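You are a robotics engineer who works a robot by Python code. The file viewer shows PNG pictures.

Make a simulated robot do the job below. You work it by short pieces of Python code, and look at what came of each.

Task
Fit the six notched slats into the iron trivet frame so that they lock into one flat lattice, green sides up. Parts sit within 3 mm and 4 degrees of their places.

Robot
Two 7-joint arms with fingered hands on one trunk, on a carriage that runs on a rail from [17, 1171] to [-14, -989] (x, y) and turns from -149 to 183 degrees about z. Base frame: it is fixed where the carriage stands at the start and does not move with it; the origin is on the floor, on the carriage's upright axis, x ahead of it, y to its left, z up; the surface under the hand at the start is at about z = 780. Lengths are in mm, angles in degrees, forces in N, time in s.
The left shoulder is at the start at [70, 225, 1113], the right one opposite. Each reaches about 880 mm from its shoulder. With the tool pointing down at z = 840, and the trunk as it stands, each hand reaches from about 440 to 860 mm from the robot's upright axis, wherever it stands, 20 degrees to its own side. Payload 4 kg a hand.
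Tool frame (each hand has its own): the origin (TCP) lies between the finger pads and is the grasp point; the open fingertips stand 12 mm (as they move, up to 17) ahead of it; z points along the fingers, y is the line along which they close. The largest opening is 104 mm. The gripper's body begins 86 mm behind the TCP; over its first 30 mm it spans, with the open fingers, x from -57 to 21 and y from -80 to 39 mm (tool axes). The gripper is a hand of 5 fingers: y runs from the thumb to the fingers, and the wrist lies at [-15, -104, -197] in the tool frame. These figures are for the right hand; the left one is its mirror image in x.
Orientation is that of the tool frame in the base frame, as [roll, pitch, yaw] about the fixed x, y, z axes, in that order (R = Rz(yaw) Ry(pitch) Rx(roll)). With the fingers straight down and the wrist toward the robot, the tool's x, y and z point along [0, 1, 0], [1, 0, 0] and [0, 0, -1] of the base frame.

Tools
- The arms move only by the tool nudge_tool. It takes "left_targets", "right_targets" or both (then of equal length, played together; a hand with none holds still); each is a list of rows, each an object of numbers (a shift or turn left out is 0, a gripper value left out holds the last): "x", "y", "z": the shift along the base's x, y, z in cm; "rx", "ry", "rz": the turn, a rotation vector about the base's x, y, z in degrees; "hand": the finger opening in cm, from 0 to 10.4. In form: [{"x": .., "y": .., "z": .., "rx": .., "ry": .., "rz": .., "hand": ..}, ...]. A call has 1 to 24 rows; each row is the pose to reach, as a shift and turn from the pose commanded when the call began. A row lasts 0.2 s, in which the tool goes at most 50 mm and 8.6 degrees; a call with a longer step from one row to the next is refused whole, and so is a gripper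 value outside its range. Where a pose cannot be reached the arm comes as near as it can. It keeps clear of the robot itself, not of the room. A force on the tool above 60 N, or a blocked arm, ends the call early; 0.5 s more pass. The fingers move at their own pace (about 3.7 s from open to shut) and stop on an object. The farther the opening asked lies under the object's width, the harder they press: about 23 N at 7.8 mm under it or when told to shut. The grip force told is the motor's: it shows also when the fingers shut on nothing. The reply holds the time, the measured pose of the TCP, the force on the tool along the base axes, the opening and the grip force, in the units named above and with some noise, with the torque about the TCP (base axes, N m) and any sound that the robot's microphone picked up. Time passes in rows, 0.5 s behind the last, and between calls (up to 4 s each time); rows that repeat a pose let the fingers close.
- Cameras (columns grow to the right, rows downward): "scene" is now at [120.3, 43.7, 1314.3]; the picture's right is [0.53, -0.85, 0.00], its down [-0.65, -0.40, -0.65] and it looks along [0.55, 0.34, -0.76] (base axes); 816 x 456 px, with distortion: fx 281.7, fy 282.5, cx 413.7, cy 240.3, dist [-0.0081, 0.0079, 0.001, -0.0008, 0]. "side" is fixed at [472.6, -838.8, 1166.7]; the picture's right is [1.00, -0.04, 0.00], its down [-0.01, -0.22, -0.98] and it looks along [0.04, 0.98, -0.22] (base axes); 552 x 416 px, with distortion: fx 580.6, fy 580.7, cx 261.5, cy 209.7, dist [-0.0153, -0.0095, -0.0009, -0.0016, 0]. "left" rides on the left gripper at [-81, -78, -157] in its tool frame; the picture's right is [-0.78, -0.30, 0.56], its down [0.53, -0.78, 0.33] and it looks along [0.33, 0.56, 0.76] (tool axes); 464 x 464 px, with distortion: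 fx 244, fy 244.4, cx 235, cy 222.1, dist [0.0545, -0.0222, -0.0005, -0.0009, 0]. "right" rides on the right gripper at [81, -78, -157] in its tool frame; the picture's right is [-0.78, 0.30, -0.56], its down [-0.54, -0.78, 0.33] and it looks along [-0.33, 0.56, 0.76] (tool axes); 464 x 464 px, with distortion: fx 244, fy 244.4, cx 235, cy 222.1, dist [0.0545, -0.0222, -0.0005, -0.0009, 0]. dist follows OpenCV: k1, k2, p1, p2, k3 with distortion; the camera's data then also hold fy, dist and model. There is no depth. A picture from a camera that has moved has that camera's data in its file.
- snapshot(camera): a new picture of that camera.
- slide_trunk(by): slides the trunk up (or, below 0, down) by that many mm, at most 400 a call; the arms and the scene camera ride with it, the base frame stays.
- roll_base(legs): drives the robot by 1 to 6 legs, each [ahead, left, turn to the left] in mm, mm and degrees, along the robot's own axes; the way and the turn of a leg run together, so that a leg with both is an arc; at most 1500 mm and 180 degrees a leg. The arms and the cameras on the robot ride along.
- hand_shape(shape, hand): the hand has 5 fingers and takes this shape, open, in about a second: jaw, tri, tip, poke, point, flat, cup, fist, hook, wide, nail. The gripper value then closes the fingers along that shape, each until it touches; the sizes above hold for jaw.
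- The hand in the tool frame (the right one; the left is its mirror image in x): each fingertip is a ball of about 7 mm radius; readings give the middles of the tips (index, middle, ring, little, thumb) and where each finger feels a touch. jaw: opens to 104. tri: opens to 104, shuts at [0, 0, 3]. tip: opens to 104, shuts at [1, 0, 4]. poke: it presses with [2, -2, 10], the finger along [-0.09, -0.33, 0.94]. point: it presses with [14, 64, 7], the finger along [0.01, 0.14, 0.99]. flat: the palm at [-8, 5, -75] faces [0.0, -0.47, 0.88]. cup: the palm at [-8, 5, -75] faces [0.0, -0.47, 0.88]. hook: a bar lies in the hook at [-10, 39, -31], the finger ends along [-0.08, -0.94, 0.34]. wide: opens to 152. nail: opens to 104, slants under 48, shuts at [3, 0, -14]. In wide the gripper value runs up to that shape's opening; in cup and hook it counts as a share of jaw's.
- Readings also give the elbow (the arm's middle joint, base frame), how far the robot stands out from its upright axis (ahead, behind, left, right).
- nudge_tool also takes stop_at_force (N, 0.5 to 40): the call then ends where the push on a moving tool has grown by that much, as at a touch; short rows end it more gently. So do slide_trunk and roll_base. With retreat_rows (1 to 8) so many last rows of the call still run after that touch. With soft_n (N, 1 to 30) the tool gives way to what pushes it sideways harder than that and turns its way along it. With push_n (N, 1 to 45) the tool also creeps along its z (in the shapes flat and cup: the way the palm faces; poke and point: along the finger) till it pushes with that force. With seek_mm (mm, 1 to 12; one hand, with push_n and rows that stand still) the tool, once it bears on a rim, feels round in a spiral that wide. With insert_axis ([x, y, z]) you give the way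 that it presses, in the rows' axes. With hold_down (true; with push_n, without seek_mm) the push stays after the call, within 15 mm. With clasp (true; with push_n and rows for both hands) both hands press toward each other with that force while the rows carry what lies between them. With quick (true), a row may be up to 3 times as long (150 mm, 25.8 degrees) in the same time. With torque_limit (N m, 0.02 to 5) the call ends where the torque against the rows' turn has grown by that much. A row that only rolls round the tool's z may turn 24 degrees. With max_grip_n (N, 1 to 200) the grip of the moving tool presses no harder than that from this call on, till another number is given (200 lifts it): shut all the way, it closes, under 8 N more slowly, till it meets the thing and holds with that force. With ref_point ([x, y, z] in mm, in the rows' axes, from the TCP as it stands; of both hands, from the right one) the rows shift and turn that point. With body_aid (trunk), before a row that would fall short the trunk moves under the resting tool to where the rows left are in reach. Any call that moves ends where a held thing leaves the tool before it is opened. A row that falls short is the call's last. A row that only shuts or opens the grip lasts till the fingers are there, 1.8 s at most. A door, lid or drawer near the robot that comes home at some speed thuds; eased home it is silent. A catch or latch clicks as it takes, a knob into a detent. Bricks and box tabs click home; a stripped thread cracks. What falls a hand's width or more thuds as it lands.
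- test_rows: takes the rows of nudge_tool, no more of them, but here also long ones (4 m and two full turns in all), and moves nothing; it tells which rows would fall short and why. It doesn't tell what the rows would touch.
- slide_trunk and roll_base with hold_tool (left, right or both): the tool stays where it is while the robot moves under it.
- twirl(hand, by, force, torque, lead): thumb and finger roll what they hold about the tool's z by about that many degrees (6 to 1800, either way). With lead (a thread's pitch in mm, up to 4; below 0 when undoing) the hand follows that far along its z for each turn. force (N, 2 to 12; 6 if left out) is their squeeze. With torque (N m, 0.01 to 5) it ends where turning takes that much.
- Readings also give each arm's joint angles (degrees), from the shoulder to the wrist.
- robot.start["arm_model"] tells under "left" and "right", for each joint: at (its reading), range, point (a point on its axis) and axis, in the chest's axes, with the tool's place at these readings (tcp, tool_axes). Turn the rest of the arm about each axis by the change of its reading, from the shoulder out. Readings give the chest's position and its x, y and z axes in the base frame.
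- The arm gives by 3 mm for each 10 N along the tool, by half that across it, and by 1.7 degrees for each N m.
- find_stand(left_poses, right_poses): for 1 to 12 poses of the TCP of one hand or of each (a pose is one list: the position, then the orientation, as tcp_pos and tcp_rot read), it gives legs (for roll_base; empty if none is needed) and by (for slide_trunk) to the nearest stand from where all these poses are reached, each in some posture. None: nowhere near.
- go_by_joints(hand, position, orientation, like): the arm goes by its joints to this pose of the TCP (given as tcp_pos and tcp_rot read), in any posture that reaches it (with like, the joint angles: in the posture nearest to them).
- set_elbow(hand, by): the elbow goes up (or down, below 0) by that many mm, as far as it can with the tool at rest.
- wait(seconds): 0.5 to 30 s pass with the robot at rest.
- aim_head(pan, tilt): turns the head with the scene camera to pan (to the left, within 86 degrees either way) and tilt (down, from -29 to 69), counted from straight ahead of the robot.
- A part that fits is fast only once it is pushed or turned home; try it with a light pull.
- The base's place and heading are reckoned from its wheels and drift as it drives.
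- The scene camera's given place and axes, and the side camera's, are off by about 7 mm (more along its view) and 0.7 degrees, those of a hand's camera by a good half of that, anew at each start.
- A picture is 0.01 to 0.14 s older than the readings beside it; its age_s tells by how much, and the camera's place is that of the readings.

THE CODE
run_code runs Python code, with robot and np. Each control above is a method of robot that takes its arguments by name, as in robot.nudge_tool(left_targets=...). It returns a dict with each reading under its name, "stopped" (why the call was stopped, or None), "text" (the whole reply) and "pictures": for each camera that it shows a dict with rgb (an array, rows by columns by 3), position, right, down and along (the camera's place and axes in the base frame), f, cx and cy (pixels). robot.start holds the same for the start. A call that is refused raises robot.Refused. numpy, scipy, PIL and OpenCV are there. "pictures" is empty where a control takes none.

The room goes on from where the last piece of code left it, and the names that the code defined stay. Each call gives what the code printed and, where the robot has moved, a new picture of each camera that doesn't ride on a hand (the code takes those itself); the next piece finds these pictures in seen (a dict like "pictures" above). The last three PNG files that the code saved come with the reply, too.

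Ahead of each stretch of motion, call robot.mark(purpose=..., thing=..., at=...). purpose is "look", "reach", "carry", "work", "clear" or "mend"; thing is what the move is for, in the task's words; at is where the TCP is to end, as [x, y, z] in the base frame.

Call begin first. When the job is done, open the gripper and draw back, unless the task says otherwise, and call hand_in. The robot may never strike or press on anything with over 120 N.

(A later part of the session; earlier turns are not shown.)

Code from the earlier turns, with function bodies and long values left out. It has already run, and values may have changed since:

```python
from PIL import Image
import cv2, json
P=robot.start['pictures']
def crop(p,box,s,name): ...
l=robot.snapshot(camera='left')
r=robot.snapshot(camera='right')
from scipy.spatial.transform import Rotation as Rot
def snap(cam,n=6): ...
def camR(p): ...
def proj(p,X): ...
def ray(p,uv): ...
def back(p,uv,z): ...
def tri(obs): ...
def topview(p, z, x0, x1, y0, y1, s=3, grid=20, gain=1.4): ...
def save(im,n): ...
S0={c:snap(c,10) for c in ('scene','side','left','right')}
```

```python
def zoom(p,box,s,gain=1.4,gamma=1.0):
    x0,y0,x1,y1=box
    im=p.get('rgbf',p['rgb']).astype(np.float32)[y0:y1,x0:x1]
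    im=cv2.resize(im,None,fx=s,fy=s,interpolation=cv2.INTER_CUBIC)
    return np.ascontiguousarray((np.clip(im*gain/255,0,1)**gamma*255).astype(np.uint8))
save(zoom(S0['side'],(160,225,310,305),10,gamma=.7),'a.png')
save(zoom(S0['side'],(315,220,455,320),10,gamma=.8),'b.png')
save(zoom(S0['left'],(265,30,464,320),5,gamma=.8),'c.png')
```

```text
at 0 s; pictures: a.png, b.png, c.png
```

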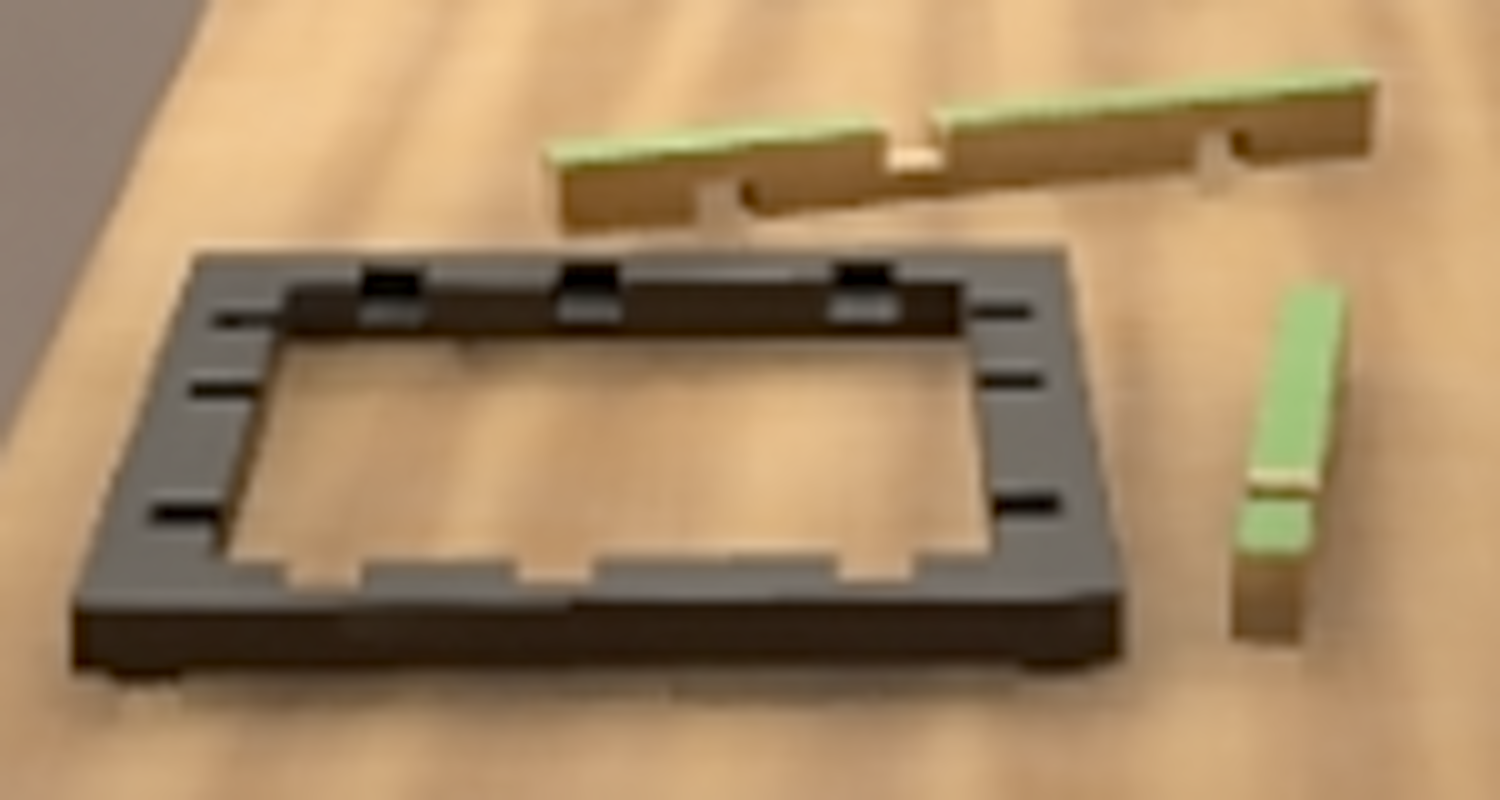

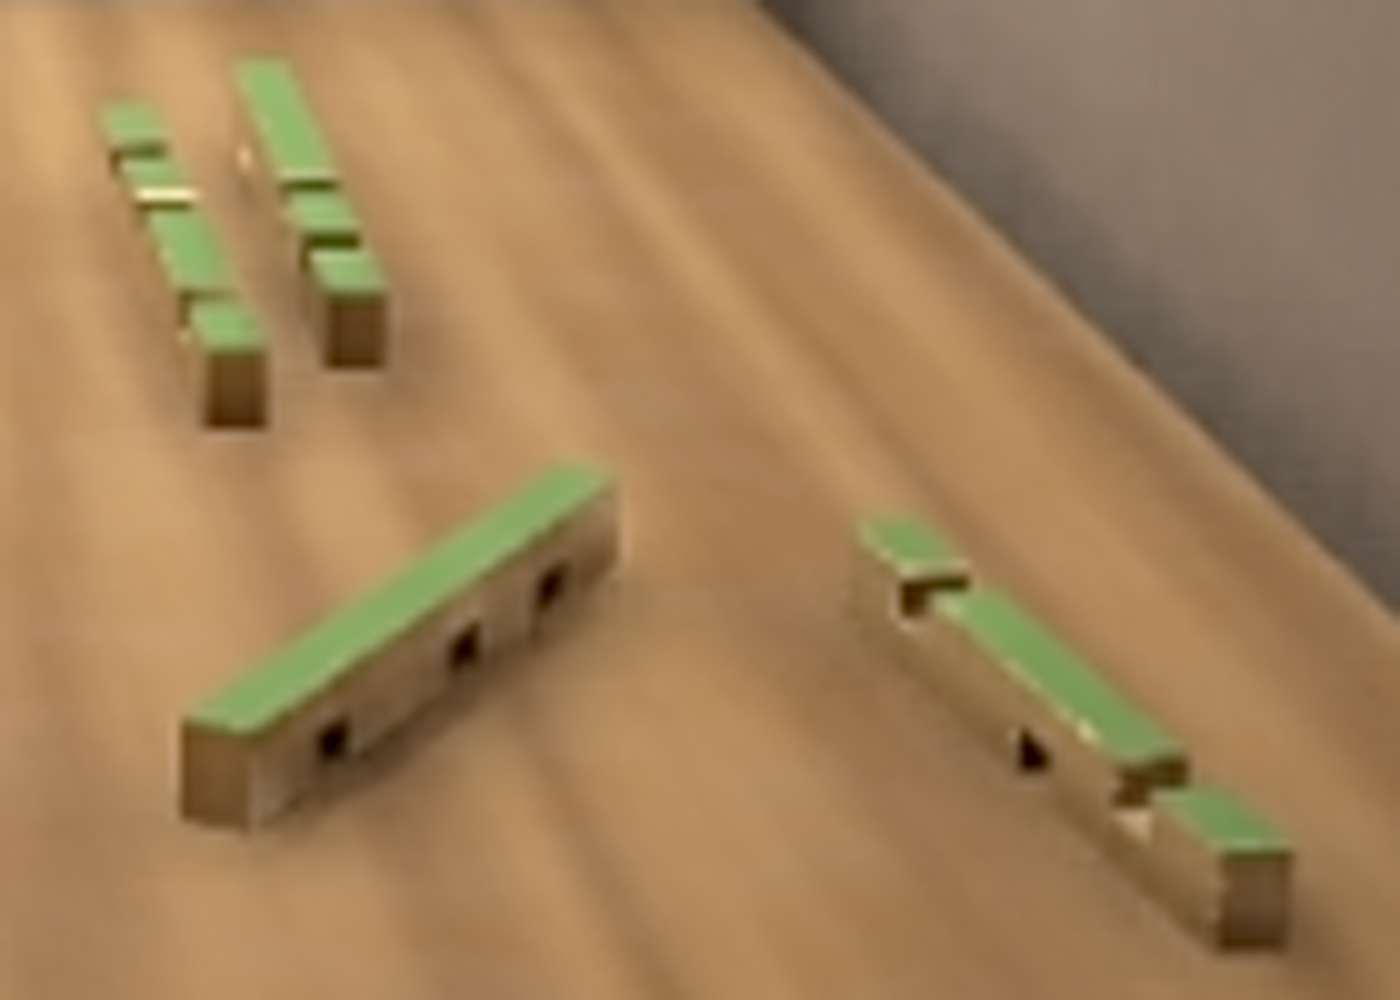

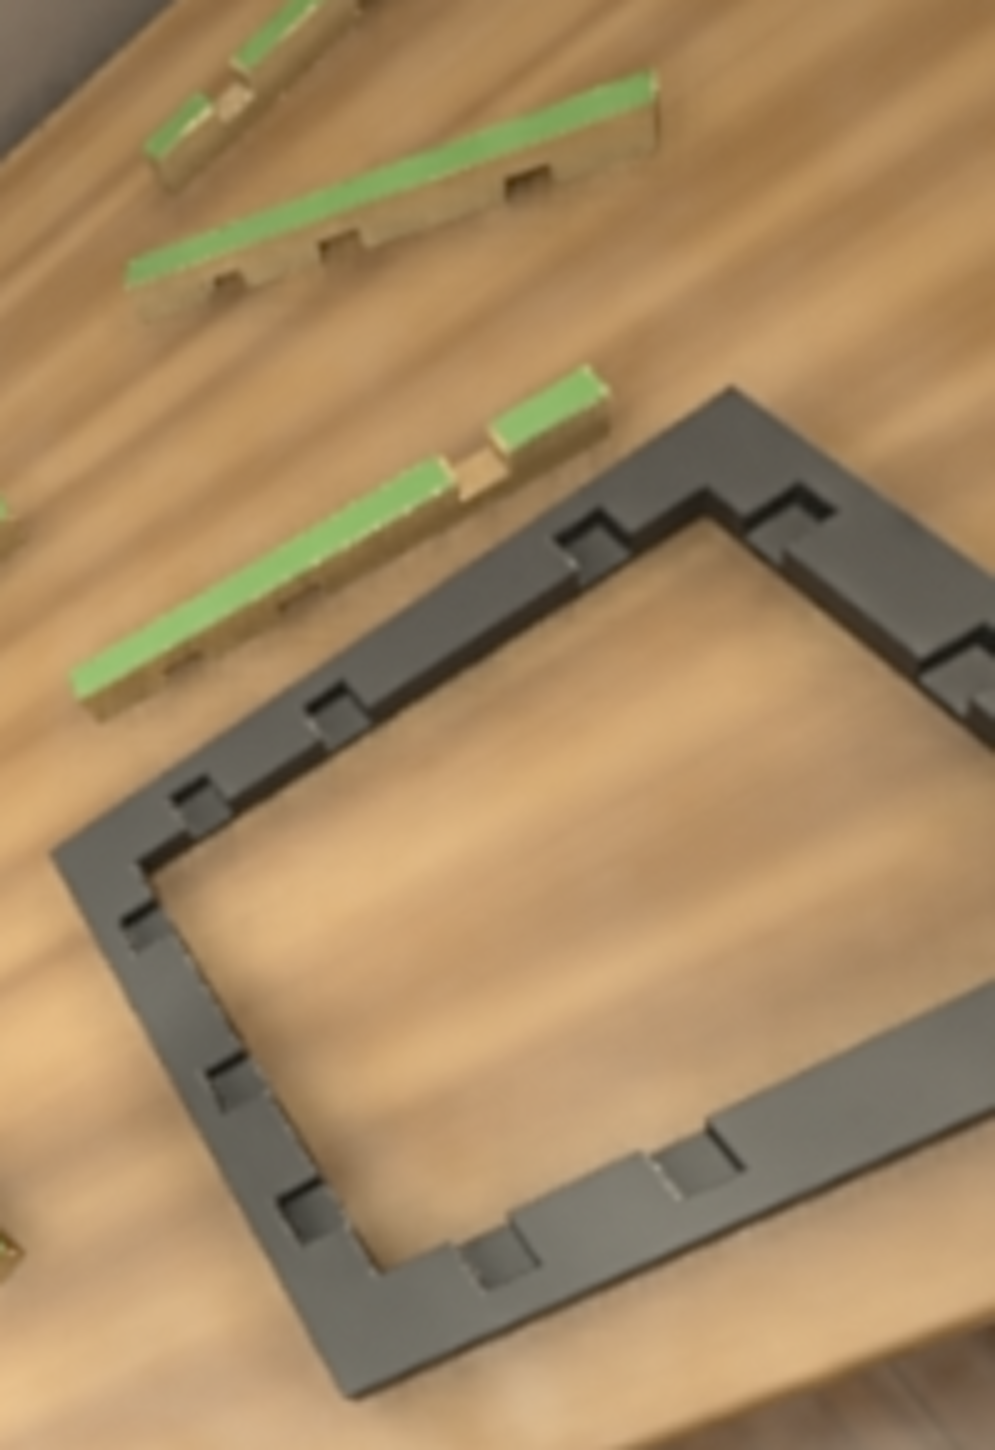

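```python
src = r'''
from scipy.ndimage import map_coordinates, gaussian_filter1d
UP={'B':(1,1,1),'C':(1,1,0),'A':(0,1,0),'F':(1,0,1),'D':(0,0,1),'E':(0,0,0)}
def slat_dims(n,V):
    if n in 'ABC': return V['LL'][0],-V['b']
    return V['LS'][0],V['a']
def geom(n,V):
    E=[];K=[];Bx=[]
    def e(a,b,k): E.append((a,b));K.append(k)
    if n=='fr':
        ox,oy=V['fo'];ix,iy=V['fi'];px,py=V['fp'];pw=V['pw'][0]/2;pd=V['pd'][0];th=V['th'][0];h=V['fh'][0]
        for ax in (0,1):
            o,o2,i,i2,p,pos=((ox,oy,ix,iy,px,sorted(V['b'])),(oy,ox,iy,ix,py,sorted(V['a'])))[ax]
            for s in (-1,1):
                f=(lambda u,v,z:(s*u,v,z)) if ax==0 else (lambda u,v,z:(v,s*u,z))
                e(f(o,-o2,h),f(o,o2,h),'f'); e(f(o,-o2,h-th),f(o,o2,h-th),'f'); e(f(i,-i2,h-th),f(i,i2,h-th),'f')
                br=[-i2]+[c+d for c in pos for d in (-pw,pw)]+[i2]
                for k in range(4):
                    e(f(i,br[2*k],h),f(i,br[2*k+1],h),'f'); Bx.append((f(i,br[2*k]-(20 if k==0 else 0),h-pd),f(p,br[2*k+1]+(20 if k==3 else 0),h)))
                for c in pos:
                    for z in (h,h-pd):
                        e(f(i,c-pw,z),f(p,c-pw,z),'f');e(f(i,c+pw,z),f(p,c+pw,z),'f');e(f(p,c-pw,z),f(p,c+pw,z),'f')
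                    e(f(i,c-pw,h-pd),f(i,c+pw,h-pd),'f')
                Bx.append((f(i,-o2,h-th),f(o,o2,h-pd)));Bx.append((f(p,-o2,h-pd),f(o,o2,h)))
        for sx in (-1,1):
            for sy in (-1,1): e((sx*ox,sy*oy,h),(sx*ox,sy*oy,h-th),'f')
    else:
        L,pos=slat_dims(n,V);w=V['W'][0]/2;H=V['H'][0];nw=V['nw'][0]/2;nt=V['nt'][0]/2
        ups=[c for c,u in zip(pos,UP[n]) if u];dns=[c for c,u in zip(pos,UP[n]) if not u]
        br=[-L/2]+[c+d for c in ups for d in (-nt,nt)]+[L/2]
        for k in range(len(br)//2):
            a,b=br[2*k:2*k+2]
            e((a,-w,H),(b,-w,H),'g');e((b,-w,H),(b,w,H),'g');e((b,w,H),(a,w,H),'g');e((a,w,H),(a,-w,H),'g')
        br=[-L/2]+[c+d for c in dns for d in (-nw,nw)]+[L/2]
        for k in range(len(br)//2):
            a,b=br[2*k:2*k+2]
            e((a,-w,0),(b,-w,0),'w');e((a,w,0),(b,w,0),'w')
        for s in (-1,1):
            e((s*L/2,-w,0),(s*L/2,w,0),'w')
            for t in (-1,1): e((s*L/2,t*w,0),(s*L/2,t*w,H),'w')
        for c,u in zip(pos,UP[n]):
            for t in (-1,1):
                e((c-nw,t*w,H/2),(c+nw,t*w,H/2),'w')
                for d in (-nw,nw): e((c+d,t*w,H/2),(c+d,t*w,H-2 if u else 2),'w')
            if u:
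                for d in (-nw,nw): e((c+d,-w,H/2),(c+d,w,H/2),'w')
            Bx.append(((c-nw,-w,0 if u else H/2),(c+nw,w,H/2 if u else H)))
        br=[-L/2]+[c+d for c in pos for d in (-nw,nw)]+[L/2]
        for k in range(4): Bx.append(((br[2*k],-w,0),(br[2*k+1],w,H)))
    Bx=np.array(Bx,float)
    return np.array(E,float),K,np.stack([Bx.min(1),Bx.max(1)],1)
def RZ(a): return Rot.from_euler('z',a,degrees=True).as_matrix()
def opose(key,V):
    # x,y,z over table, roll, pitch, yaw
    v=V[key]; return Rot.from_euler('xyz',v[3:],degrees=True).as_matrix(),np.array([v[0],v[1],v[2]+V['zt'][0]])
def vcam(view,V):
    p=dict(view['p']);R=camR(p);pos=np.array(p['position'],float)
    for k in view['ck']:
        d=V[k]; pos=pos+R.T@d[:3]; R=Rot.from_rotvec(d[3:],degrees=True).as_matrix()@R
    p['position']=pos;p['right'],p['down'],p['along']=R;return p
def hidden(X,c,objs,V):
    hid=np.zeros(len(X),bool)
    for n,key in objs.items():
        R,t=opose(key,V);Bx=geom(n,V)[2];x=(X-t)@R;d=(c-t)@R-x;d/=np.linalg.norm(d,axis=1,keepdims=True);d[np.abs(d)<1e-9]=1e-9
        t1=(Bx[None,:,0]-x[:,None])/d[:,None];t2=(Bx[None,:,1]-x[:,None])/d[:,None]
        lo=np.maximum(np.minimum(t1,t2).max(2),0);hi=np.maximum(t1,t2).min(2)
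        hid|=(hi-lo>0.05).any(1)
    return hid
def samples(view,V,step=3.):
    p=vcam(view,V);out=[];Hh,Ww=p['rgb'].shape[:2]
    for n,key in view['objs'].items():
        E,K,_=geom(n,V);R,t=opose(key,V);Ew=E@R.T+t
        if (((Ew-p['position'])@p['along'])<20).all(): continue
        idx=[];ts=[]
        for i in range(len(E)):
            tt=np.linspace(0,1,41);X=Ew[i,0]+(Ew[i,1]-Ew[i,0])*tt[:,None];c=(X-p['position'])@camR(p).T
            ok=(c[:,2]>20)&(np.hypot(c[:,0],c[:,1])<1.5*c[:,2])
            if ok.sum()<2: continue
            tt=tt[ok];uv=proj(p,X[ok]);s=np.r_[0,np.cumsum(np.linalg.norm(np.diff(uv,axis=0),axis=1))];l=s[-1]
            if l<4.5: continue
            m=max(1,int((l-3)/step));ss=1.5+(np.arange(m)+.5)*(l-3)/m
            idx+=[i]*m;ts+=list(np.interp(ss,s,tt))
        if not idx: continue
        idx=np.array(idx);ts=np.array(ts);D=Ew[idx,1]-Ew[idx,0];X=Ew[idx,0]+D*ts[:,None]
        uv=proj(p,X);tg=proj(p,X+D*1e-3)-uv;tg/=np.linalg.norm(tg,axis=1,keepdims=True)
        ok=~hidden(X,p['position'],view['objs'],V)&(uv[:,0]>4)&(uv[:,0]<Ww-5)&(uv[:,1]>4)&(uv[:,1]<Hh-5)
        if view.get('mask') is not None:
            ok&=~view['mask'][np.clip(uv[:,1].round().astype(int),0,Hh-1),np.clip(uv[:,0].round().astype(int),0,Ww-1)]
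        if ok.any(): out.append(dict(n=n,key=key,idx=idx[ok],t=ts[ok],uv=uv[ok],tg=tg[ok],K=np.array(K)[idx[ok]]))
    return out
def measure(view,V,rad=2.5,sep=2.0):
    im=view['p'].get('rgbf',view['p']['rgb']).astype(float);Y=im@[.299,.587,.114];G=(im[...,1]-im[...,0])
    S=samples(view,V);res=[]
    if not S: return res
    AU=np.vstack([s['uv'] for s in S]);AT=np.vstack([s['tg'] for s in S]);AI=np.concatenate([s['idx']+1000*j for j,s in enumerate(S)])
    ds=np.arange(-rad-2,rad+2.01,.2)
    for j,s in enumerate(S):
        if s['n'] in view.get('skip',()): continue
        nr=np.c_[-s['tg'][:,1],s['tg'][:,0]]
        q=s['uv'][:,None,None]+nr[:,None,None]*ds[None,:,None,None]+s['tg'][:,None,None]*np.array([-1,0,1.])[None,None,:,None]
        pr=lambda I:gaussian_filter1d(map_coordinates(I,[q[...,1],q[...,0]],order=3,mode='nearest').mean(2),2.5,axis=1,order=1)*5
        gy=np.abs(pr(Y));gg=-pr(G)
        g=np.where((s['K']=='g')[:,None],gg,gy)
        pk=(g[:,1:-1]>g[:,:-2])&(g[:,1:-1]>=g[:,2:])&(np.abs(ds[1:-1])<=rad)
        sc=np.where(pk,g[:,1:-1]*np.exp(-.5*(ds[1:-1]/(rad*.8))**2),-1);k=sc.argmax(1)+1;r=np.arange(len(k))
        a,b,c=g[r,k-1],g[r,k],g[r,k+1];off=ds[k]+.2*.5*(a-c)/np.minimum(a-2*b+c,-1e-9)
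        ok=(sc.max(1)>0)&(b>np.where(s['K']=='g',7,5))
        dd=AU[None]-s['uv'][:,None];dn=np.abs((dd*nr[:,None]).sum(2));dt=np.abs((dd*s['tg'][:,None]).sum(2))
        near=((dn<sep)&(dt<2.2)&(np.abs(s['tg']@AT.T)>.9)&(AI[None]!=(s['idx']+1000*j)[:,None])).any(1)
        ok&=~near|(s['K']=='g')
        w=np.where(s['K']=='w',.6,1.)*np.minimum(1,b/14)
        if ok.any(): res.append(dict(n=s['n'],key=s['key'],idx=s['idx'][ok],t=s['t'][ok],m=(s['uv']+nr*off[:,None])[ok],nr=nr[ok],w=w[ok],K=s['K'][ok]))
    return res
def vres(view,M,V,gc=None):
    p=vcam(view,V);r=[np.zeros(0)]
    for s in M:
        E=gc[s['n']] if gc else geom(s['n'],V)[0]
        R,t=opose(s['key'],V);X=(E[s['idx'],0]*(1-s['t'][:,None])+E[s['idx'],1]*s['t'][:,None])@R.T+t
        r.append(((proj(p,X)-s['m'])*s['nr']).sum(1)*s['w'])
    return np.concatenate(r)
SHAPE=['fo','fi','fp','pw','pd','th','fh','a','b','LL','LS','W','H','nw','nt']
def fit(views,free,rads=(3,2,1.5),sig=.5,verbose=True,extra=None):
    sl={};n=0
    for k in free: sl[k]=slice(n,n+len(V[k]));n+=len(V[k])
    GC=lambda:{o:geom(o,V)[0] for o in ['fr']+list(UP)}
    for rad in rads:
        Ms=[measure(v,V,rad) for v in views]
        for it in range(3):
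            gc=GC();r0=[vres(v,M,V,gc) for v,M in zip(views,Ms)];Js=[np.zeros((len(r),n)) for r in r0]
            if extra: e0=extra(V);Je=np.zeros((len(e0),n))
            for k in free:
                for i in range(len(V[k])):
                    if PR[k][1][i]<1e-3: continue
                    V[k][i]+=1e-3;g2=GC() if k in SHAPE else gc
                    for v,M,r,J in zip(views,Ms,r0,Js):
                        if k in SHAPE or k=='zt' or k in v['ck'] or k in v['objs'].values(): J[:,sl[k].start+i]=(vres(v,M,V,g2)-r)/1e-3
                    if extra: Je[:,sl[k].start+i]=(extra(V)-e0)/1e-3
                    V[k][i]-=1e-3
            r=np.concatenate(r0);J=np.vstack(Js);w=np.concatenate([np.full(len(x),v.get('w',1.)**2) for x,v in zip(r0,views)])/(1+(r/(rad*.25))**2)/sig**2
            x=np.concatenate([V[k] for k in free]);x0=np.concatenate([PR[k][0] for k in free]);ps=np.concatenate([PR[k][1] for k in free])
            A=J.T@(J*w[:,None])+np.diag(1/ps**2);b=J.T@(w*r)+(x-x0)/ps**2
            if extra: A+=Je.T@Je;b+=Je.T@e0
            dx=-np.linalg.solve(A,b)
            for k in free: V[k]+=dx[sl[k]]
    sd=np.sqrt(np.diag(np.linalg.inv(A)))
    if verbose:
        print('  n/medres',[(len(r),round(float(np.median(np.abs(r))),2)) for r in r0 if len(r)])
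        for k in (free if verbose is True else verbose): print('  ',k,np.round(V[k],2),'+-',np.round(sd[sl[k]],2))
def setp(k,v,s):
    v=np.atleast_1d(np.array(v,float));V[k]=v.copy();PR[k]=(v.copy(),np.maximum(np.broadcast_to(np.array(s,float),v.shape),1e-4))
def overlay(view,box=None,s=3,gamma=.8,meas=False):
    p=view['p'];box=box or (0,0,p['rgb'].shape[1],p['rgb'].shape[0]);im=zoom(p,box,s,gamma=gamma)
    for q in samples(view,V,step=max(1,6/s)):
        for u in q['uv']: cv2.circle(im,tuple(int(round(c*16)) for c in ((u-box[:2]+.5)*s-.5)),12,(255,0,0) if q['n']!='fr' else (0,255,255),-1,cv2.LINE_AA,4)
    if meas:
        for q in measure(view,V,1.5):
            for u in q['m']: cv2.circle(im,tuple(int(round(c*16)) for c in ((u-box[:2]+.5)*s-.5)),14,(0,0,255),-1,cv2.LINE_AA,4)
    return im
'''
exec(src)
np.set_printoptions(suppress=True,linewidth=170,precision=2)
V={};PR={}
setp('zt',780,3);setp('fo',[101,118],3);setp('fi',[77,94],3);setp('fp',[91,108.5],3);setp('pw',15,2);setp('pd',6,3);setp('th',12,3);setp('fh',16,3)
setp('a',[-53,-9,53],3);setp('b',[66,16,-66],3);setp('LL',215,3);setp('LS',180,3);setp('W',14,2);setp('H',19,3);setp('nw',14.5,2);setp('nt',16,2)
T=[10,10,0,0,0,5]
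setp('fr0',[432,318.5,0,0,0,0],T)
setp('B0',[694,494,0,0,0,-91.7],T);setp('C0',[734,539,0,0,0,86.5],T);setp('A0',[510,552,0,0,0,19.5],T)
setp('D0',[574,310.5,0,0,0,-98.2],T);setp('E0',[697,223,0,0,0,-125.2],T);setp('F0',[808,171,0,0,0,94],T)
for c,s in (('left',[2.5]*3+[.3]*3),('right',[2.5]*3+[.3]*3),('scene',[5,5,8]+[.5]*3),('side',[5,5,8]+[.5]*3)): setp('m_'+c,np.zeros(6),s)
OB={n:n+'0' for n in ['fr']+list(UP)}
def polymask(shape,polys):
    m=np.zeros(shape[:2],np.uint8)
    for q in polys: cv2.fillPoly(m,[np.array(q,np.int32)],1)
    return m>0
W0={c:dict(p=S0[c],ck=['m_'+c],objs=dict(OB)) for c in S0}
W0['left']['mask']=polymask((464,464),[[(0,240),(140,160),(190,172),(238,195),(225,228),(210,232),(285,340),(285,370),(60,464),(0,464)]])
W0['scene']['mask']=polymask((456,816),[[(515,100),(560,100),(540,210),(514,210)]])
fit([W0['left']],list(OB.values()),rads=(3,2))
# rough camera shifts from the rectified pictures
def rough(c,d): V['m_'+c][:3]=camR(S0[c])@np.array(d,float)
rough('scene',[-4,-13,0]);rough('side',[3,10,0]);rough('right',[0,-5,0])
for c in ('scene','side','right'): fit([W0[c]],['m_'+c],rads=(4,3,2))
fit(list(W0.values()),SHAPE+['zt']+list(OB.values())+['m_'+c for c in W0],rads=(2.5,2,1.5,1.2))
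save(overlay(W0['left'],(170,0,464,320),4),'a.png');save(overlay(W0['scene'],(300,135,540,315),6),'b.png');save(overlay(W0['side'],(160,220,455,320),6),'c.png')
```

```text
n/medres [(725, 0.11)]
   fr0 [431.83 318.51   0.     0.     0.    -0.06] +- [0.08 0.07 0.   0.   0.   0.06]
   B0 [693.97 493.75   0.     0.     0.   -92.2 ] +- [0.34 0.6  0.   0.   0.   0.34]
   C0 [733.06 539.36   0.     0.     0.    85.85] +- [0.45 2.71 0.   0.   0.   0.41]
   A0 [511.65 552.21   0.     0.     0.    19.2 ] +- [0.57 0.29 0.   0.   0.   0.2 ]
   F0 [806.96 171.68   0.     0.     0.    94.55] +- [0.41 3.73 0.   0.   0.   0.4 ]
   D0 [573.28 310.62   0.     0.     0.   -98.2 ] +- [0.14 0.37 0.   0.   0.   0.14]
   E0 [ 696.95  223.53    0.      0.      0.   -124.9 ] +- [0.35 0.47 0.   0.   0.   0.18]
  n/medres [(451, 0.15)]
   m_scene [ 3.3   8.19 -7.53 -0.01 -0.37 -0.31] +- [1.11 1.05 0.71 0.09 0.08 0.05]
  n/medres [(370, 0.34)]
   m_side [-5.99 -0.01 -5.37 -0.32 -0.34  0.23] +- [1.58 0.86 1.   0.04 0.07 0.03]
  n/medres [(223, 0.09)]
   m_right [ 0.67  0.9   5.3   0.01 -0.23  0.07] +- [1.18 1.04 0.63 0.12 0.16 0.1 ]
  n/medres [(466, 0.09), (360, 0.13), (741, 0.07), (231, 0.06)]
   fo [ 99.71 117.57] +- [0.41 0.49]
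   fi [76.   94.25] +- [0.32 0.41]
   fp [ 90.43 108.43] +- [0.46 0.57]
   pw [14.76] +- [0.38]
   pd [8.86] +- [0.43]
   th [13.93] +- [0.18]
   fh [17.8] +- [0.36]
   a [-53.2   -9.15  52.77] +- [0.58 0.29 0.32]
   b [ 64.94  15.3  -65.85] +- [0.45 0.31 0.58]
   LL [215.18] +- [1.45]
   LS [179.7] +- [0.85]
   W [13.81] +- [0.11]
   H [19.81] +- [0.27]
   nw [14.57] +- [1.12]
   nt [16.76] +- [0.5]
   zt [781.37] +- [1.86]
   fr0 [431.18 318.9    0.     0.     0.     0.21] +- [1.62 1.67 0.   0.   0.   0.15]
   B0 [691.01 493.71   0.     0.     0.   -91.82] +- [2.2  2.24 0.   0.   0.   0.33]
   C0 [729.57 538.52   0.     0.     0.    86.26] +- [2.35 3.   0.   0.   0.   0.31]
   A0 [510.22 550.88   0.     0.     0.    19.19] +- [1.95 2.16 0.   0.   0.   0.22]
   F0 [806.06 172.65   0.     0.     0.    95.04] +- [2.34 2.04 0.   0.   0.   0.25]
   D0 [571.97 311.18   0.     0.     0.   -97.95] +- [1.75 1.77 0.   0.   0.   0.19]
   E0 [ 695.7   224.12    0.      0.      0.   -124.7 ] +- [2.   1.87 0.   0.   0.   0.18]
   m_scene [ 2.52  3.05 -6.78  0.28 -0.38 -0.16] +- [2.06 1.92 2.4  0.12 0.14 0.12]
   m_side [-0.15 -4.19 -1.48 -0.21 -0.03  0.17] +- [3.26 1.91 4.64 0.05 0.16 0.07]
   m_left [-1.28  1.65  0.92 -0.17 -0.2   0.21] +- [1.72 1.69 1.63 0.11 0.11 0.12]
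   m_right [ 0.74 -0.18  2.55  0.04 -0.3   0.25] +- [1.84 1.72 1.58 0.18 0.2  0.17]
at 0 s; pictures: a.png, b.png, c.png
```

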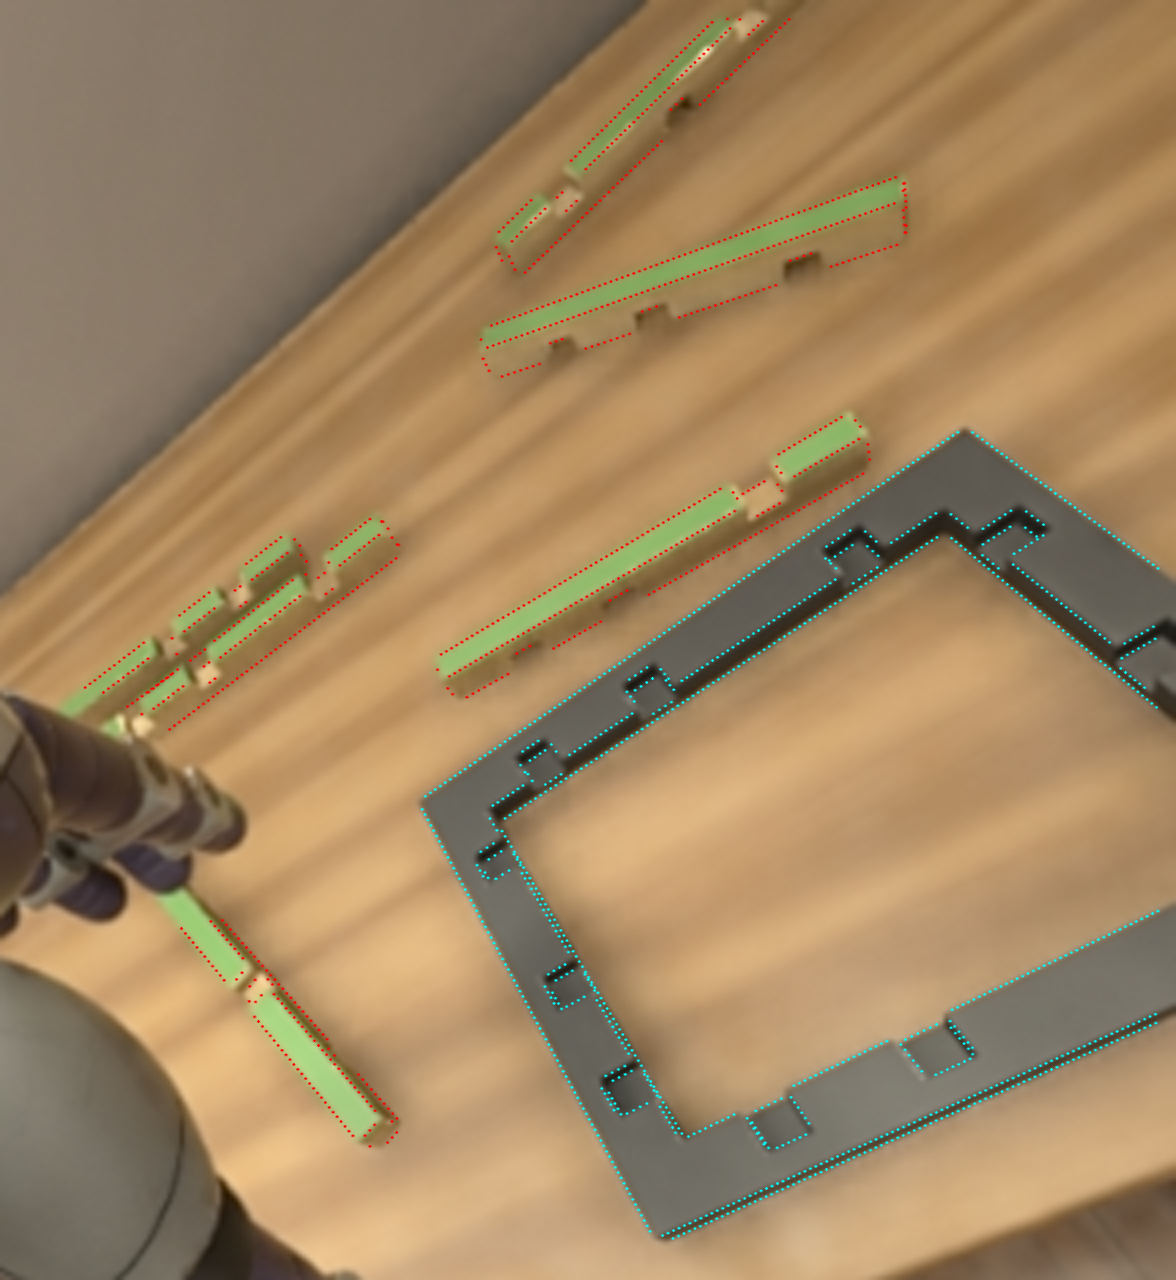

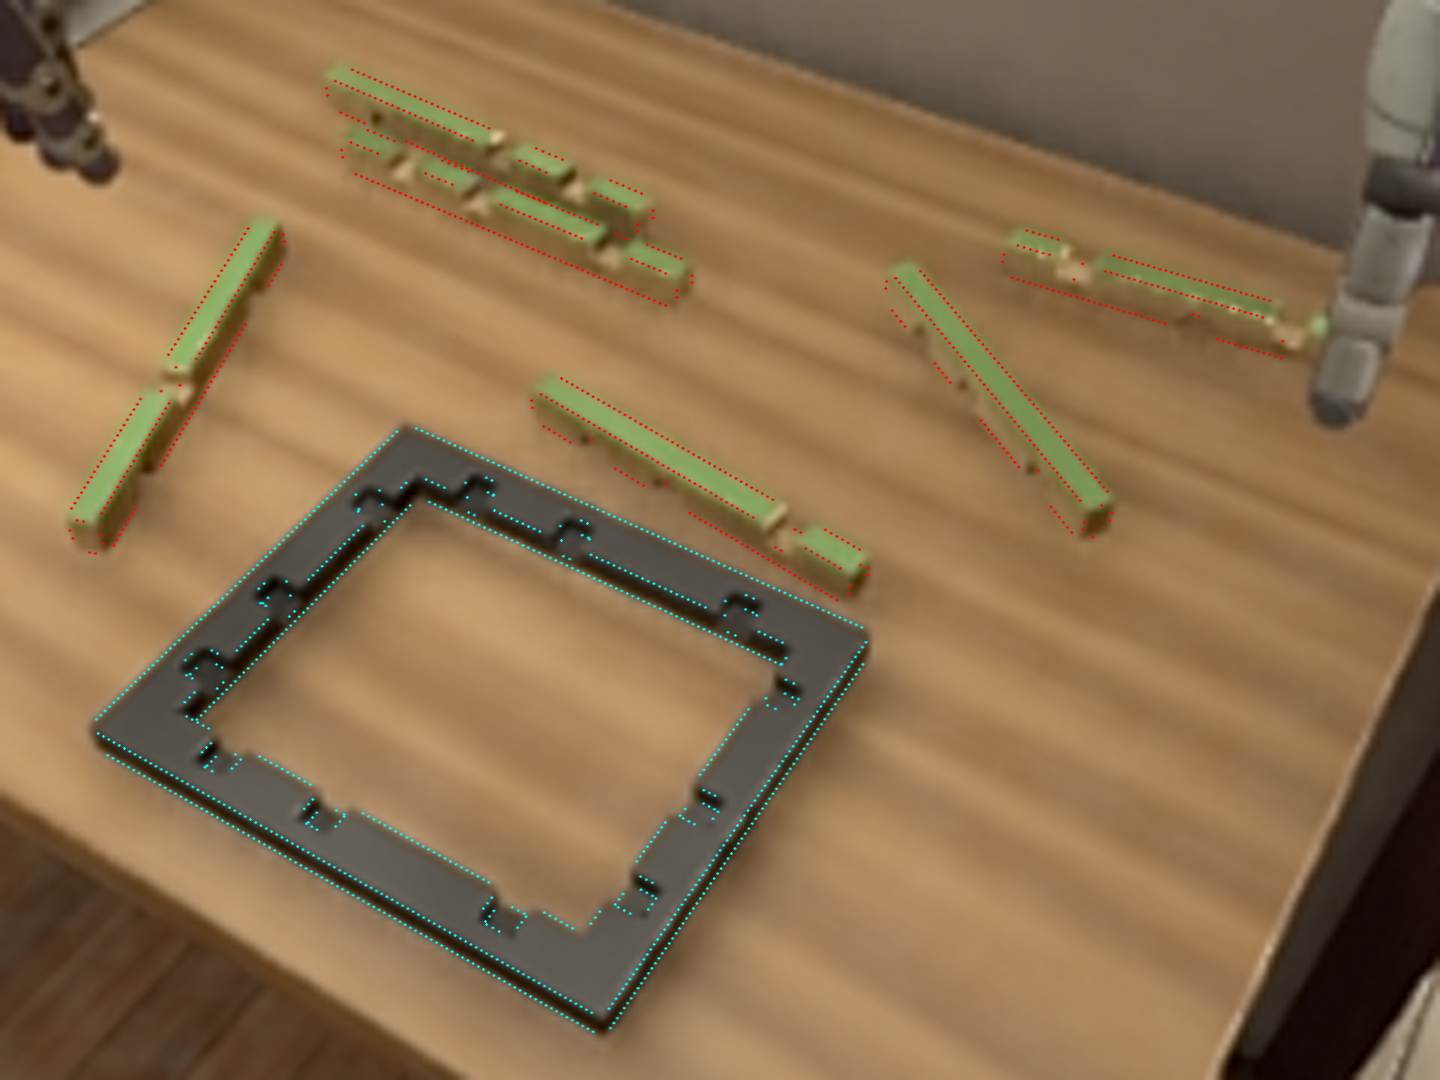

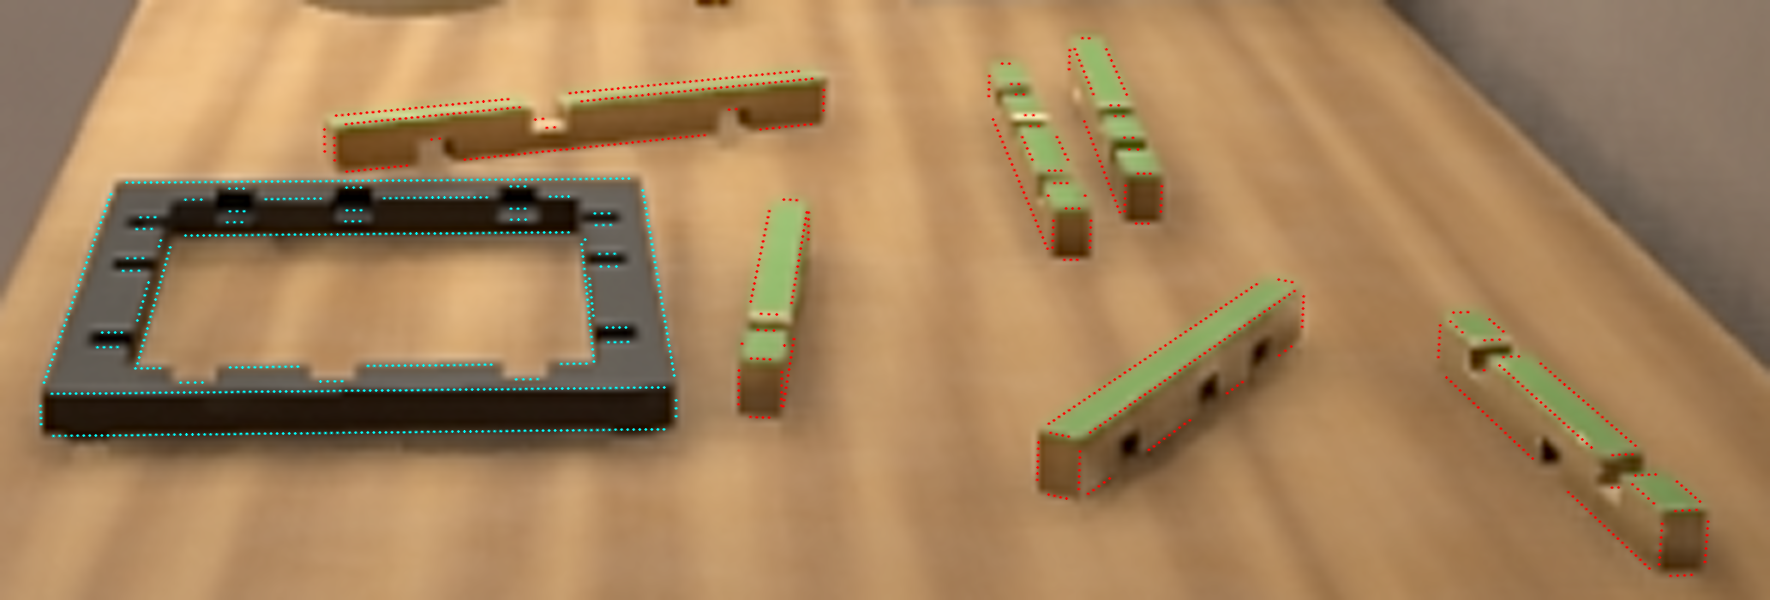

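```python
AM=robot.start['arm_model']
def rod(a,t):
    K=np.array([[0,-a[2],a[1]],[a[2],0,-a[0]],[-a[1],a[0],0]]);return np.eye(3)+np.sin(t)*K+(1-np.cos(t))*K@K
AMn={h:dict(at=np.array(m['at']),rg=np.array(m['range']),pt=np.array(m['point']),ax=np.array(m['axis'])/np.linalg.norm(m['axis'],axis=1,keepdims=True),tcp=np.array(m['tcp']),R=np.array(m['tool_axes']).T) for h,m in AM.items()}
def fk(h,q):
    m=AMn[h];R=np.eye(3);t=np.zeros(3);P=[];A=[]
    for i in range(7):
        P.append(R@m['pt'][i]+t);A.append(R@m['ax'][i])
        Ri=rod(m['ax'][i],np.radians(q[i]-m['at'][i]));t=t+R@(m['pt'][i]-Ri@m['pt'][i]);R=R@Ri
    return R@m['tcp']+t,R@m['R'],np.array(P),np.array(A)
R0=np.array([[0,1,0],[1,0,0],[0,0,-1.]]).T
def Rpsi(psi): return RZ(psi)@R0
def ik(h,pos,R,q0,it=60,center=.05):
    q=np.array(q0,float);rg=AMn[h]['rg'];mid=rg.mean(1);hw=(rg[:,1]-rg[:,0])/2
    for k in range(it):
        p,Rc,P,A=fk(h,q);e=np.r_[(pos-p)/300,cv2.Rodrigues(R@Rc.T)[0].ravel()]
        J=np.vstack([np.cross(A,p-P).T/300,A.T]);Ji=J.T@np.linalg.inv(J@J.T+1e-4*np.eye(6))
        u=(q-mid)/hw;dq=Ji@e+(np.eye(7)-Ji@J)@(-u**7*center*10)*(k<it-8)
        dq*=min(1,.3/max(1e-9,np.abs(dq).max()));q=np.clip(q+np.degrees(dq),rg[:,0],rg[:,1])
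    p,Rc,P,A=fk(h,q);err=np.linalg.norm(pos-p)+300*np.linalg.norm(cv2.Rodrigues(R@Rc.T)[0])
    return q,err,np.minimum(q-rg[:,0],rg[:,1]-q).min(),P[3]
def sweep(h,pos,chest,q0=None):
    q0=AMn[h]['at'] if q0 is None else q0
    pos=np.array(pos,float)-chest;qs,e,m,el=ik(h,pos,Rpsi(0),q0,150);out={0:(qs,e,m,el)}
    for sg in (1,-1):
        q=qs
        for a in range(10,231,10):
            q,e,m,el=ik(h,pos,Rpsi(sg*a),q,30)
            if e>3: break
            out[sg*a]=(q,e,m,el)
    return out
pts={'B':(691,470),'C':(730,560),'A':(520,555),'D':(572,300),'E':(690,210),'F':(806,190),'fB':(422,300),'fC':(378,300),'fA':(484,300),'fF':(450,253),'fD':(450,384),'fE':(450,334)}
for h,chest in (('left',[0,0,1113]),('left',[0,0,1220]),('left',[0,150,1113]),('left',[0,150,1220]),('right',[0,400,1113]),('right',[0,400,1220])):
    print(h,chest)
    s=''
    for k,v in pts.items():
        o=sweep(h,[*v,800],np.array(chest));ks=[a for a in o if o[a][1]<3]
        s+=f' {k}:{(min(ks),max(ks)) if ks else None}'
    print(s)
```

```text
left [0, 0, 1113]
 B:None C:None A:(-100, 190) D:(-70, 40) E:None F:None fB:(-230, 100) fC:(-230, 10) fA:(-120, 80) fF:(-140, 50) fD:(-210, 120) fE:(-220, 110)
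left [0, 0, 1220]
 B:None C:None A:(-70, 160) D:None E:None F:None fB:(-230, 130) fC:(-230, 130) fA:(-210, 110) fF:(-230, 120) fD:(-200, 120) fE:(-210, 120)
left [0, 150, 1113]
 B:None C:None A:(-90, 110) D:None E:None F:None fB:(-120, -10) fC:None fA:(-50, -10) fF:None fD:(-130, 40) fE:(-120, 10)
left [0, 150, 1220]
 B:None C:None A:(-180, 140) D:None E:None F:None fB:(-230, 100) fC:(-230, 100) fA:None fF:None fD:(-230, 110) fE:(-230, 100)
right [0, 400, 1113]
 B:(-40, 40) C:None A:(-50, 70) D:(-230, 50) E:(-100, 30) F:(-40, 0) fB:(-230, 70) fC:(-230, 70) fA:(-230, 60) fF:(-230, 60) fD:(-230, 70) fE:(-230, 70)
right [0, 400, 1220]
 B:(-20, 30) C:None A:(-40, 70) D:(-230, 50) E:(-90, 20) F:None fB:(-230, 0) fC:(-230, -10) fA:(-230, 60) fF:(-230, 60) fD:(-230, 80) fE:(-230, 70)
at 0 s; pictures: none, as the robot has not moved
```

```python
def pk1(a,u,v):
    u=u-a*(a@u);v=v-a*(a@v);return np.arctan2(a@np.cross(u,v),u@v)
def pk2(a1,a2,u,v):
    c=a1@a2;al=(c*(a2@u)-a1@v)/(c*c-1);be=(c*(a1@v)-a2@u)/(c*c-1);n=np.cross(a1,a2);g=(u@u-al*al-be*be-2*al*be*c)/(n@n)
    if g<0: return []
    return [(pk1(a1,z,v),pk1(a2,u,z)) for z in (al*a1+be*a2+s*np.sqrt(g)*n for s in (1,-1))]
def three(ax,R):
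    o=[]
    for t1,t2 in pk2(ax[0],ax[1],ax[2],R@ax[2]):
        R3=(rod(ax[0],t1)@rod(ax[1],t2)).T@R;o.append((t1,t2,pk1(ax[2],ax[1],R3@ax[1])))
    return o
def allik(h,pos,R,sw=range(0,360,10)):
    m=AMn[h];S=m['pt'][1];Wp=m['pt'][5];Rd=R@m['R'].T;Wt=pos+Rd@(Wp-m['tcp']);d=np.linalg.norm(Wt-S)
    g=np.radians(np.linspace(2,144,40)-m['at'][3]);f=lambda t:m['pt'][3]+rod(m['ax'][3],t)@(Wp-m['pt'][3])-S
    if 'dd' not in m: m['dd']=np.array([np.linalg.norm(f(t)) for t in g])
    dd=m['dd'];k=dd.argmax()
    if d>dd.max() or d<dd.min(): return []
    t4=np.interp(-d,-dd[k:],g[k:]);u=f(t4);u/=np.linalg.norm(u);v=(Wt-S)/d;n=np.cross(u,v);Ra=rod(n/np.linalg.norm(n),np.arctan2(np.linalg.norm(n),u@v));out=[]
    for s in sw:
        Rs=rod(v,np.radians(s))@Ra;ws=three(m['ax'][4:],(Rs@rod(m['ax'][3],t4)).T@Rd)
        for a in three(m['ax'][:3],Rs):
            for b in ws:
                q=(np.degrees(np.r_[a,t4,b])+m['at']+180)%360-180;mg=np.minimum(q-m['rg'][:,0],m['rg'][:,1]-q).min()
                if mg>0: out.append((mg,q,S+Rs@(m['pt'][3]-S)))
    return out
for h in ('left','right'):
    allik(h,AMn[h]['tcp'],R0);print(AMn[h]['dd'].max(),AMn[h]['dd'].min())
def show(h,k,chest,rng=range(-210,211,30)):
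    print(h,k,chest)
    for a in rng:
        o=allik(h,np.array([*pts[k],800.])-chest,Rpsi(a));s=f'{a:5d}'
        for br in (-1,1):
            oo=[x for x in o if x[1][5]*br>0 and x[2][2]+chest[2]>900]
            if oo: b=max(oo,key=lambda x:x[0]);s+=f' | m{b[0]:3.0f} {b[1].round().astype(int)} el{(b[2]+chest).round().astype(int)}'
            else: s+=' | -'
        print(s)
for k in ('fC','C'): show('left',k,np.array([0,0,1113]),range(-180,181,30))
show('left','fC',np.array([0,0,1220]),range(-180,181,30))
print(robot.test_rows(left_targets=[dict(x=33.5,y=2.3,z=-20)])['text'])
```

```text
661.1116357426096 242.73170833887318
661.1298833381439 242.74712400771506
left fC [   0    0 1113]
 -180 | m 23 [  97   55 -119  105  115  -92 -136] el[ 278  494 1128] | m 23 [  97   55 -119  105  -65   92   44] el[ 278  494 1128]
 -150 | m 27 [  82   65 -101  104  117  -88 -115] el[ 230  524 1088] | m 27 [  82   65 -101  104  -63   88   65] el[ 230  524 1088]
 -120 | m 36 [  82   73 -101  108  121  -73  -96] el[ 184  545 1093] | m 36 [  82   73 -101  108  -59   73   84] el[ 184  545 1093]
  -90 | m 29 [  4  65  -9 115  98 -80 -64] el[100 531 967] | m 29 [  4  65  -9 115 -82  80 116] el[100 531 967]
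  -60 | m 19 [-13  56  11 125  81 -75 -36] el[ 46 508 925] | m 19 [-13  56  11 125 -99  75 144] el[ 46 508 925]
  -30 | m  9 [-22  54  14 135  58 -68  -1] el[ 15 503 923] | m  9 [ -42   80   19  135 -122   44 -163] el[  49  561 1061]
    0 | m  2 [-19  54   4 142  32 -77  39] el[ 25 502 921] | m  2 [ -19   54    4  142 -148   77 -141] el[ 25 502 921]
   30 | - | -
   60 | m  5 [  68   64  -94  139   40 -109  135] el[ 226  521 1049] | m  5 [  68   64  -94  139 -140  109  -45] el[ 226  521 1049]
   90 | m  4 [  88   54 -112  130   66 -109  168] el[ 284  490 1097] | m 14 [ 100   50 -126  130 -109  101   -8] el[ 300  475 1142]
  120 | m  3 [  98   48 -123  120   89 -101 -169] el[ 307  468 1137] | m 14 [  98   48 -123  120  -91  101   11] el[ 307  468 1137]
  150 | m 17 [  97   51 -120  111  103  -98 -153] el[ 299  477 1131] | m 17 [  97   51 -120  111  -77   98   27] el[ 299  477 1131]
  180 | m 23 [  97   55 -119  105  115  -92 -136] el[ 278  494 1128] | m 23 [  97   55 -119  105  -65   92   44] el[ 278  494 1128]
left C [   0    0 1113]
 -180 | - | -
 -150 | - | -
 -120 | - | -
  -90 | - | -
  -60 | - | -
  -30 | - | -
    0 | - | -
   30 | m 30 [ 63  35 -25  32  29 -57  15] el[330 413 999] | m 20 [  83   42 -106   32  -92   40 -152] el[ 332  439 1076]
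   60 | m 19 [ 69  28 -27  21   7 -63  50] el[ 362  374 1021] | m 19 [  75   32  -69   21 -137   60 -122] el[ 360  390 1043]
   90 | - | -
  120 | - | -
  150 | - | -
  180 | - | -
left fC [   0    0 1220]
 -180 | m 30 [  79   51 -114   96  106  -85 -139] el[ 292  478 1168] | m 30 [  79   51 -114   96  -74   85   41] el[ 292  478 1168]
 -150 | m 34 [  66   59  -96   95  109  -81 -121] el[ 243  507 1140] | m 34 [ 66  59 -96  95 -71  81  59] el[ 243  507 1140]
 -120 | m 46 [  62   67  -93   98  115  -66 -103] el[ 202  531 1148] | m 46 [ 62  67 -93  98 -65  66  77] el[ 202  531 1148]
  -90 | m 38 [  2  60 -20 106  92 -71 -75] el[  96  516 1045] | m 38 [  2  60 -20 106 -88  71 105] el[  96  516 1045]
  -60 | m 29 [-14  36   9 115  67 -79 -53] el[ 23 426 949] | m 29 [ -14   36    9  115 -113   79  127] el[ 23 426 949]
  -30 | m 20 [-22  33  10 124  47 -66 -21] el[-18 413 950] | m 20 [ -18   16   18  124 -137   79  146] el[-10 327 905]
    0 | m 14 [-24  32   3 130  19 -67  20] el[-30 406 949] | m  3 [ -24   32    3  130 -161   67 -160] el[-30 406 949]
   30 | m 13 [-18  33 -10 131  -4 -83  57] el[ -1 405 940] | -
   60 | m 17 [  62   58 -106  127   28  -98  141] el[ 240  503 1122] | m 17 [  76   54 -123  127 -147   94  -31] el[ 272  492 1158]
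   90 | m  5 [  67   51 -106  119   50 -105  167] el[ 277  477 1124] | m 17 [  78   48 -121  119 -124   98   -8] el[ 304  465 1161]
  120 | m  5 [  95   35 -141  110   86  -80 -167] el[ 355  412 1231] | m 19 [  79   46 -118  110 -104   96   10] el[ 314  455 1164]
  150 | m 18 [  79   47 -116  101   92  -92 -154] el[ 309  461 1166] | m 23 [  79   47 -116  101  -88   92   26] el[ 309  461 1166]
  180 | m 30 [  79   51 -114   96  106  -85 -139] el[ 292  478 1168] | m 30 [  79   51 -114   96  -74   85   41] el[ 292  478 1168]
every row is in reach
left fingertips at the last pose, as now bent (base frame): [[748.0, 464.0, 799.0], [749.0, 481.0, 798.0], [750.0, 498.0, 802.0], [747.0, 513.0, 821.0], [631.0, 471.0, 800.0]]
at 0 s; pictures: scene, side
```

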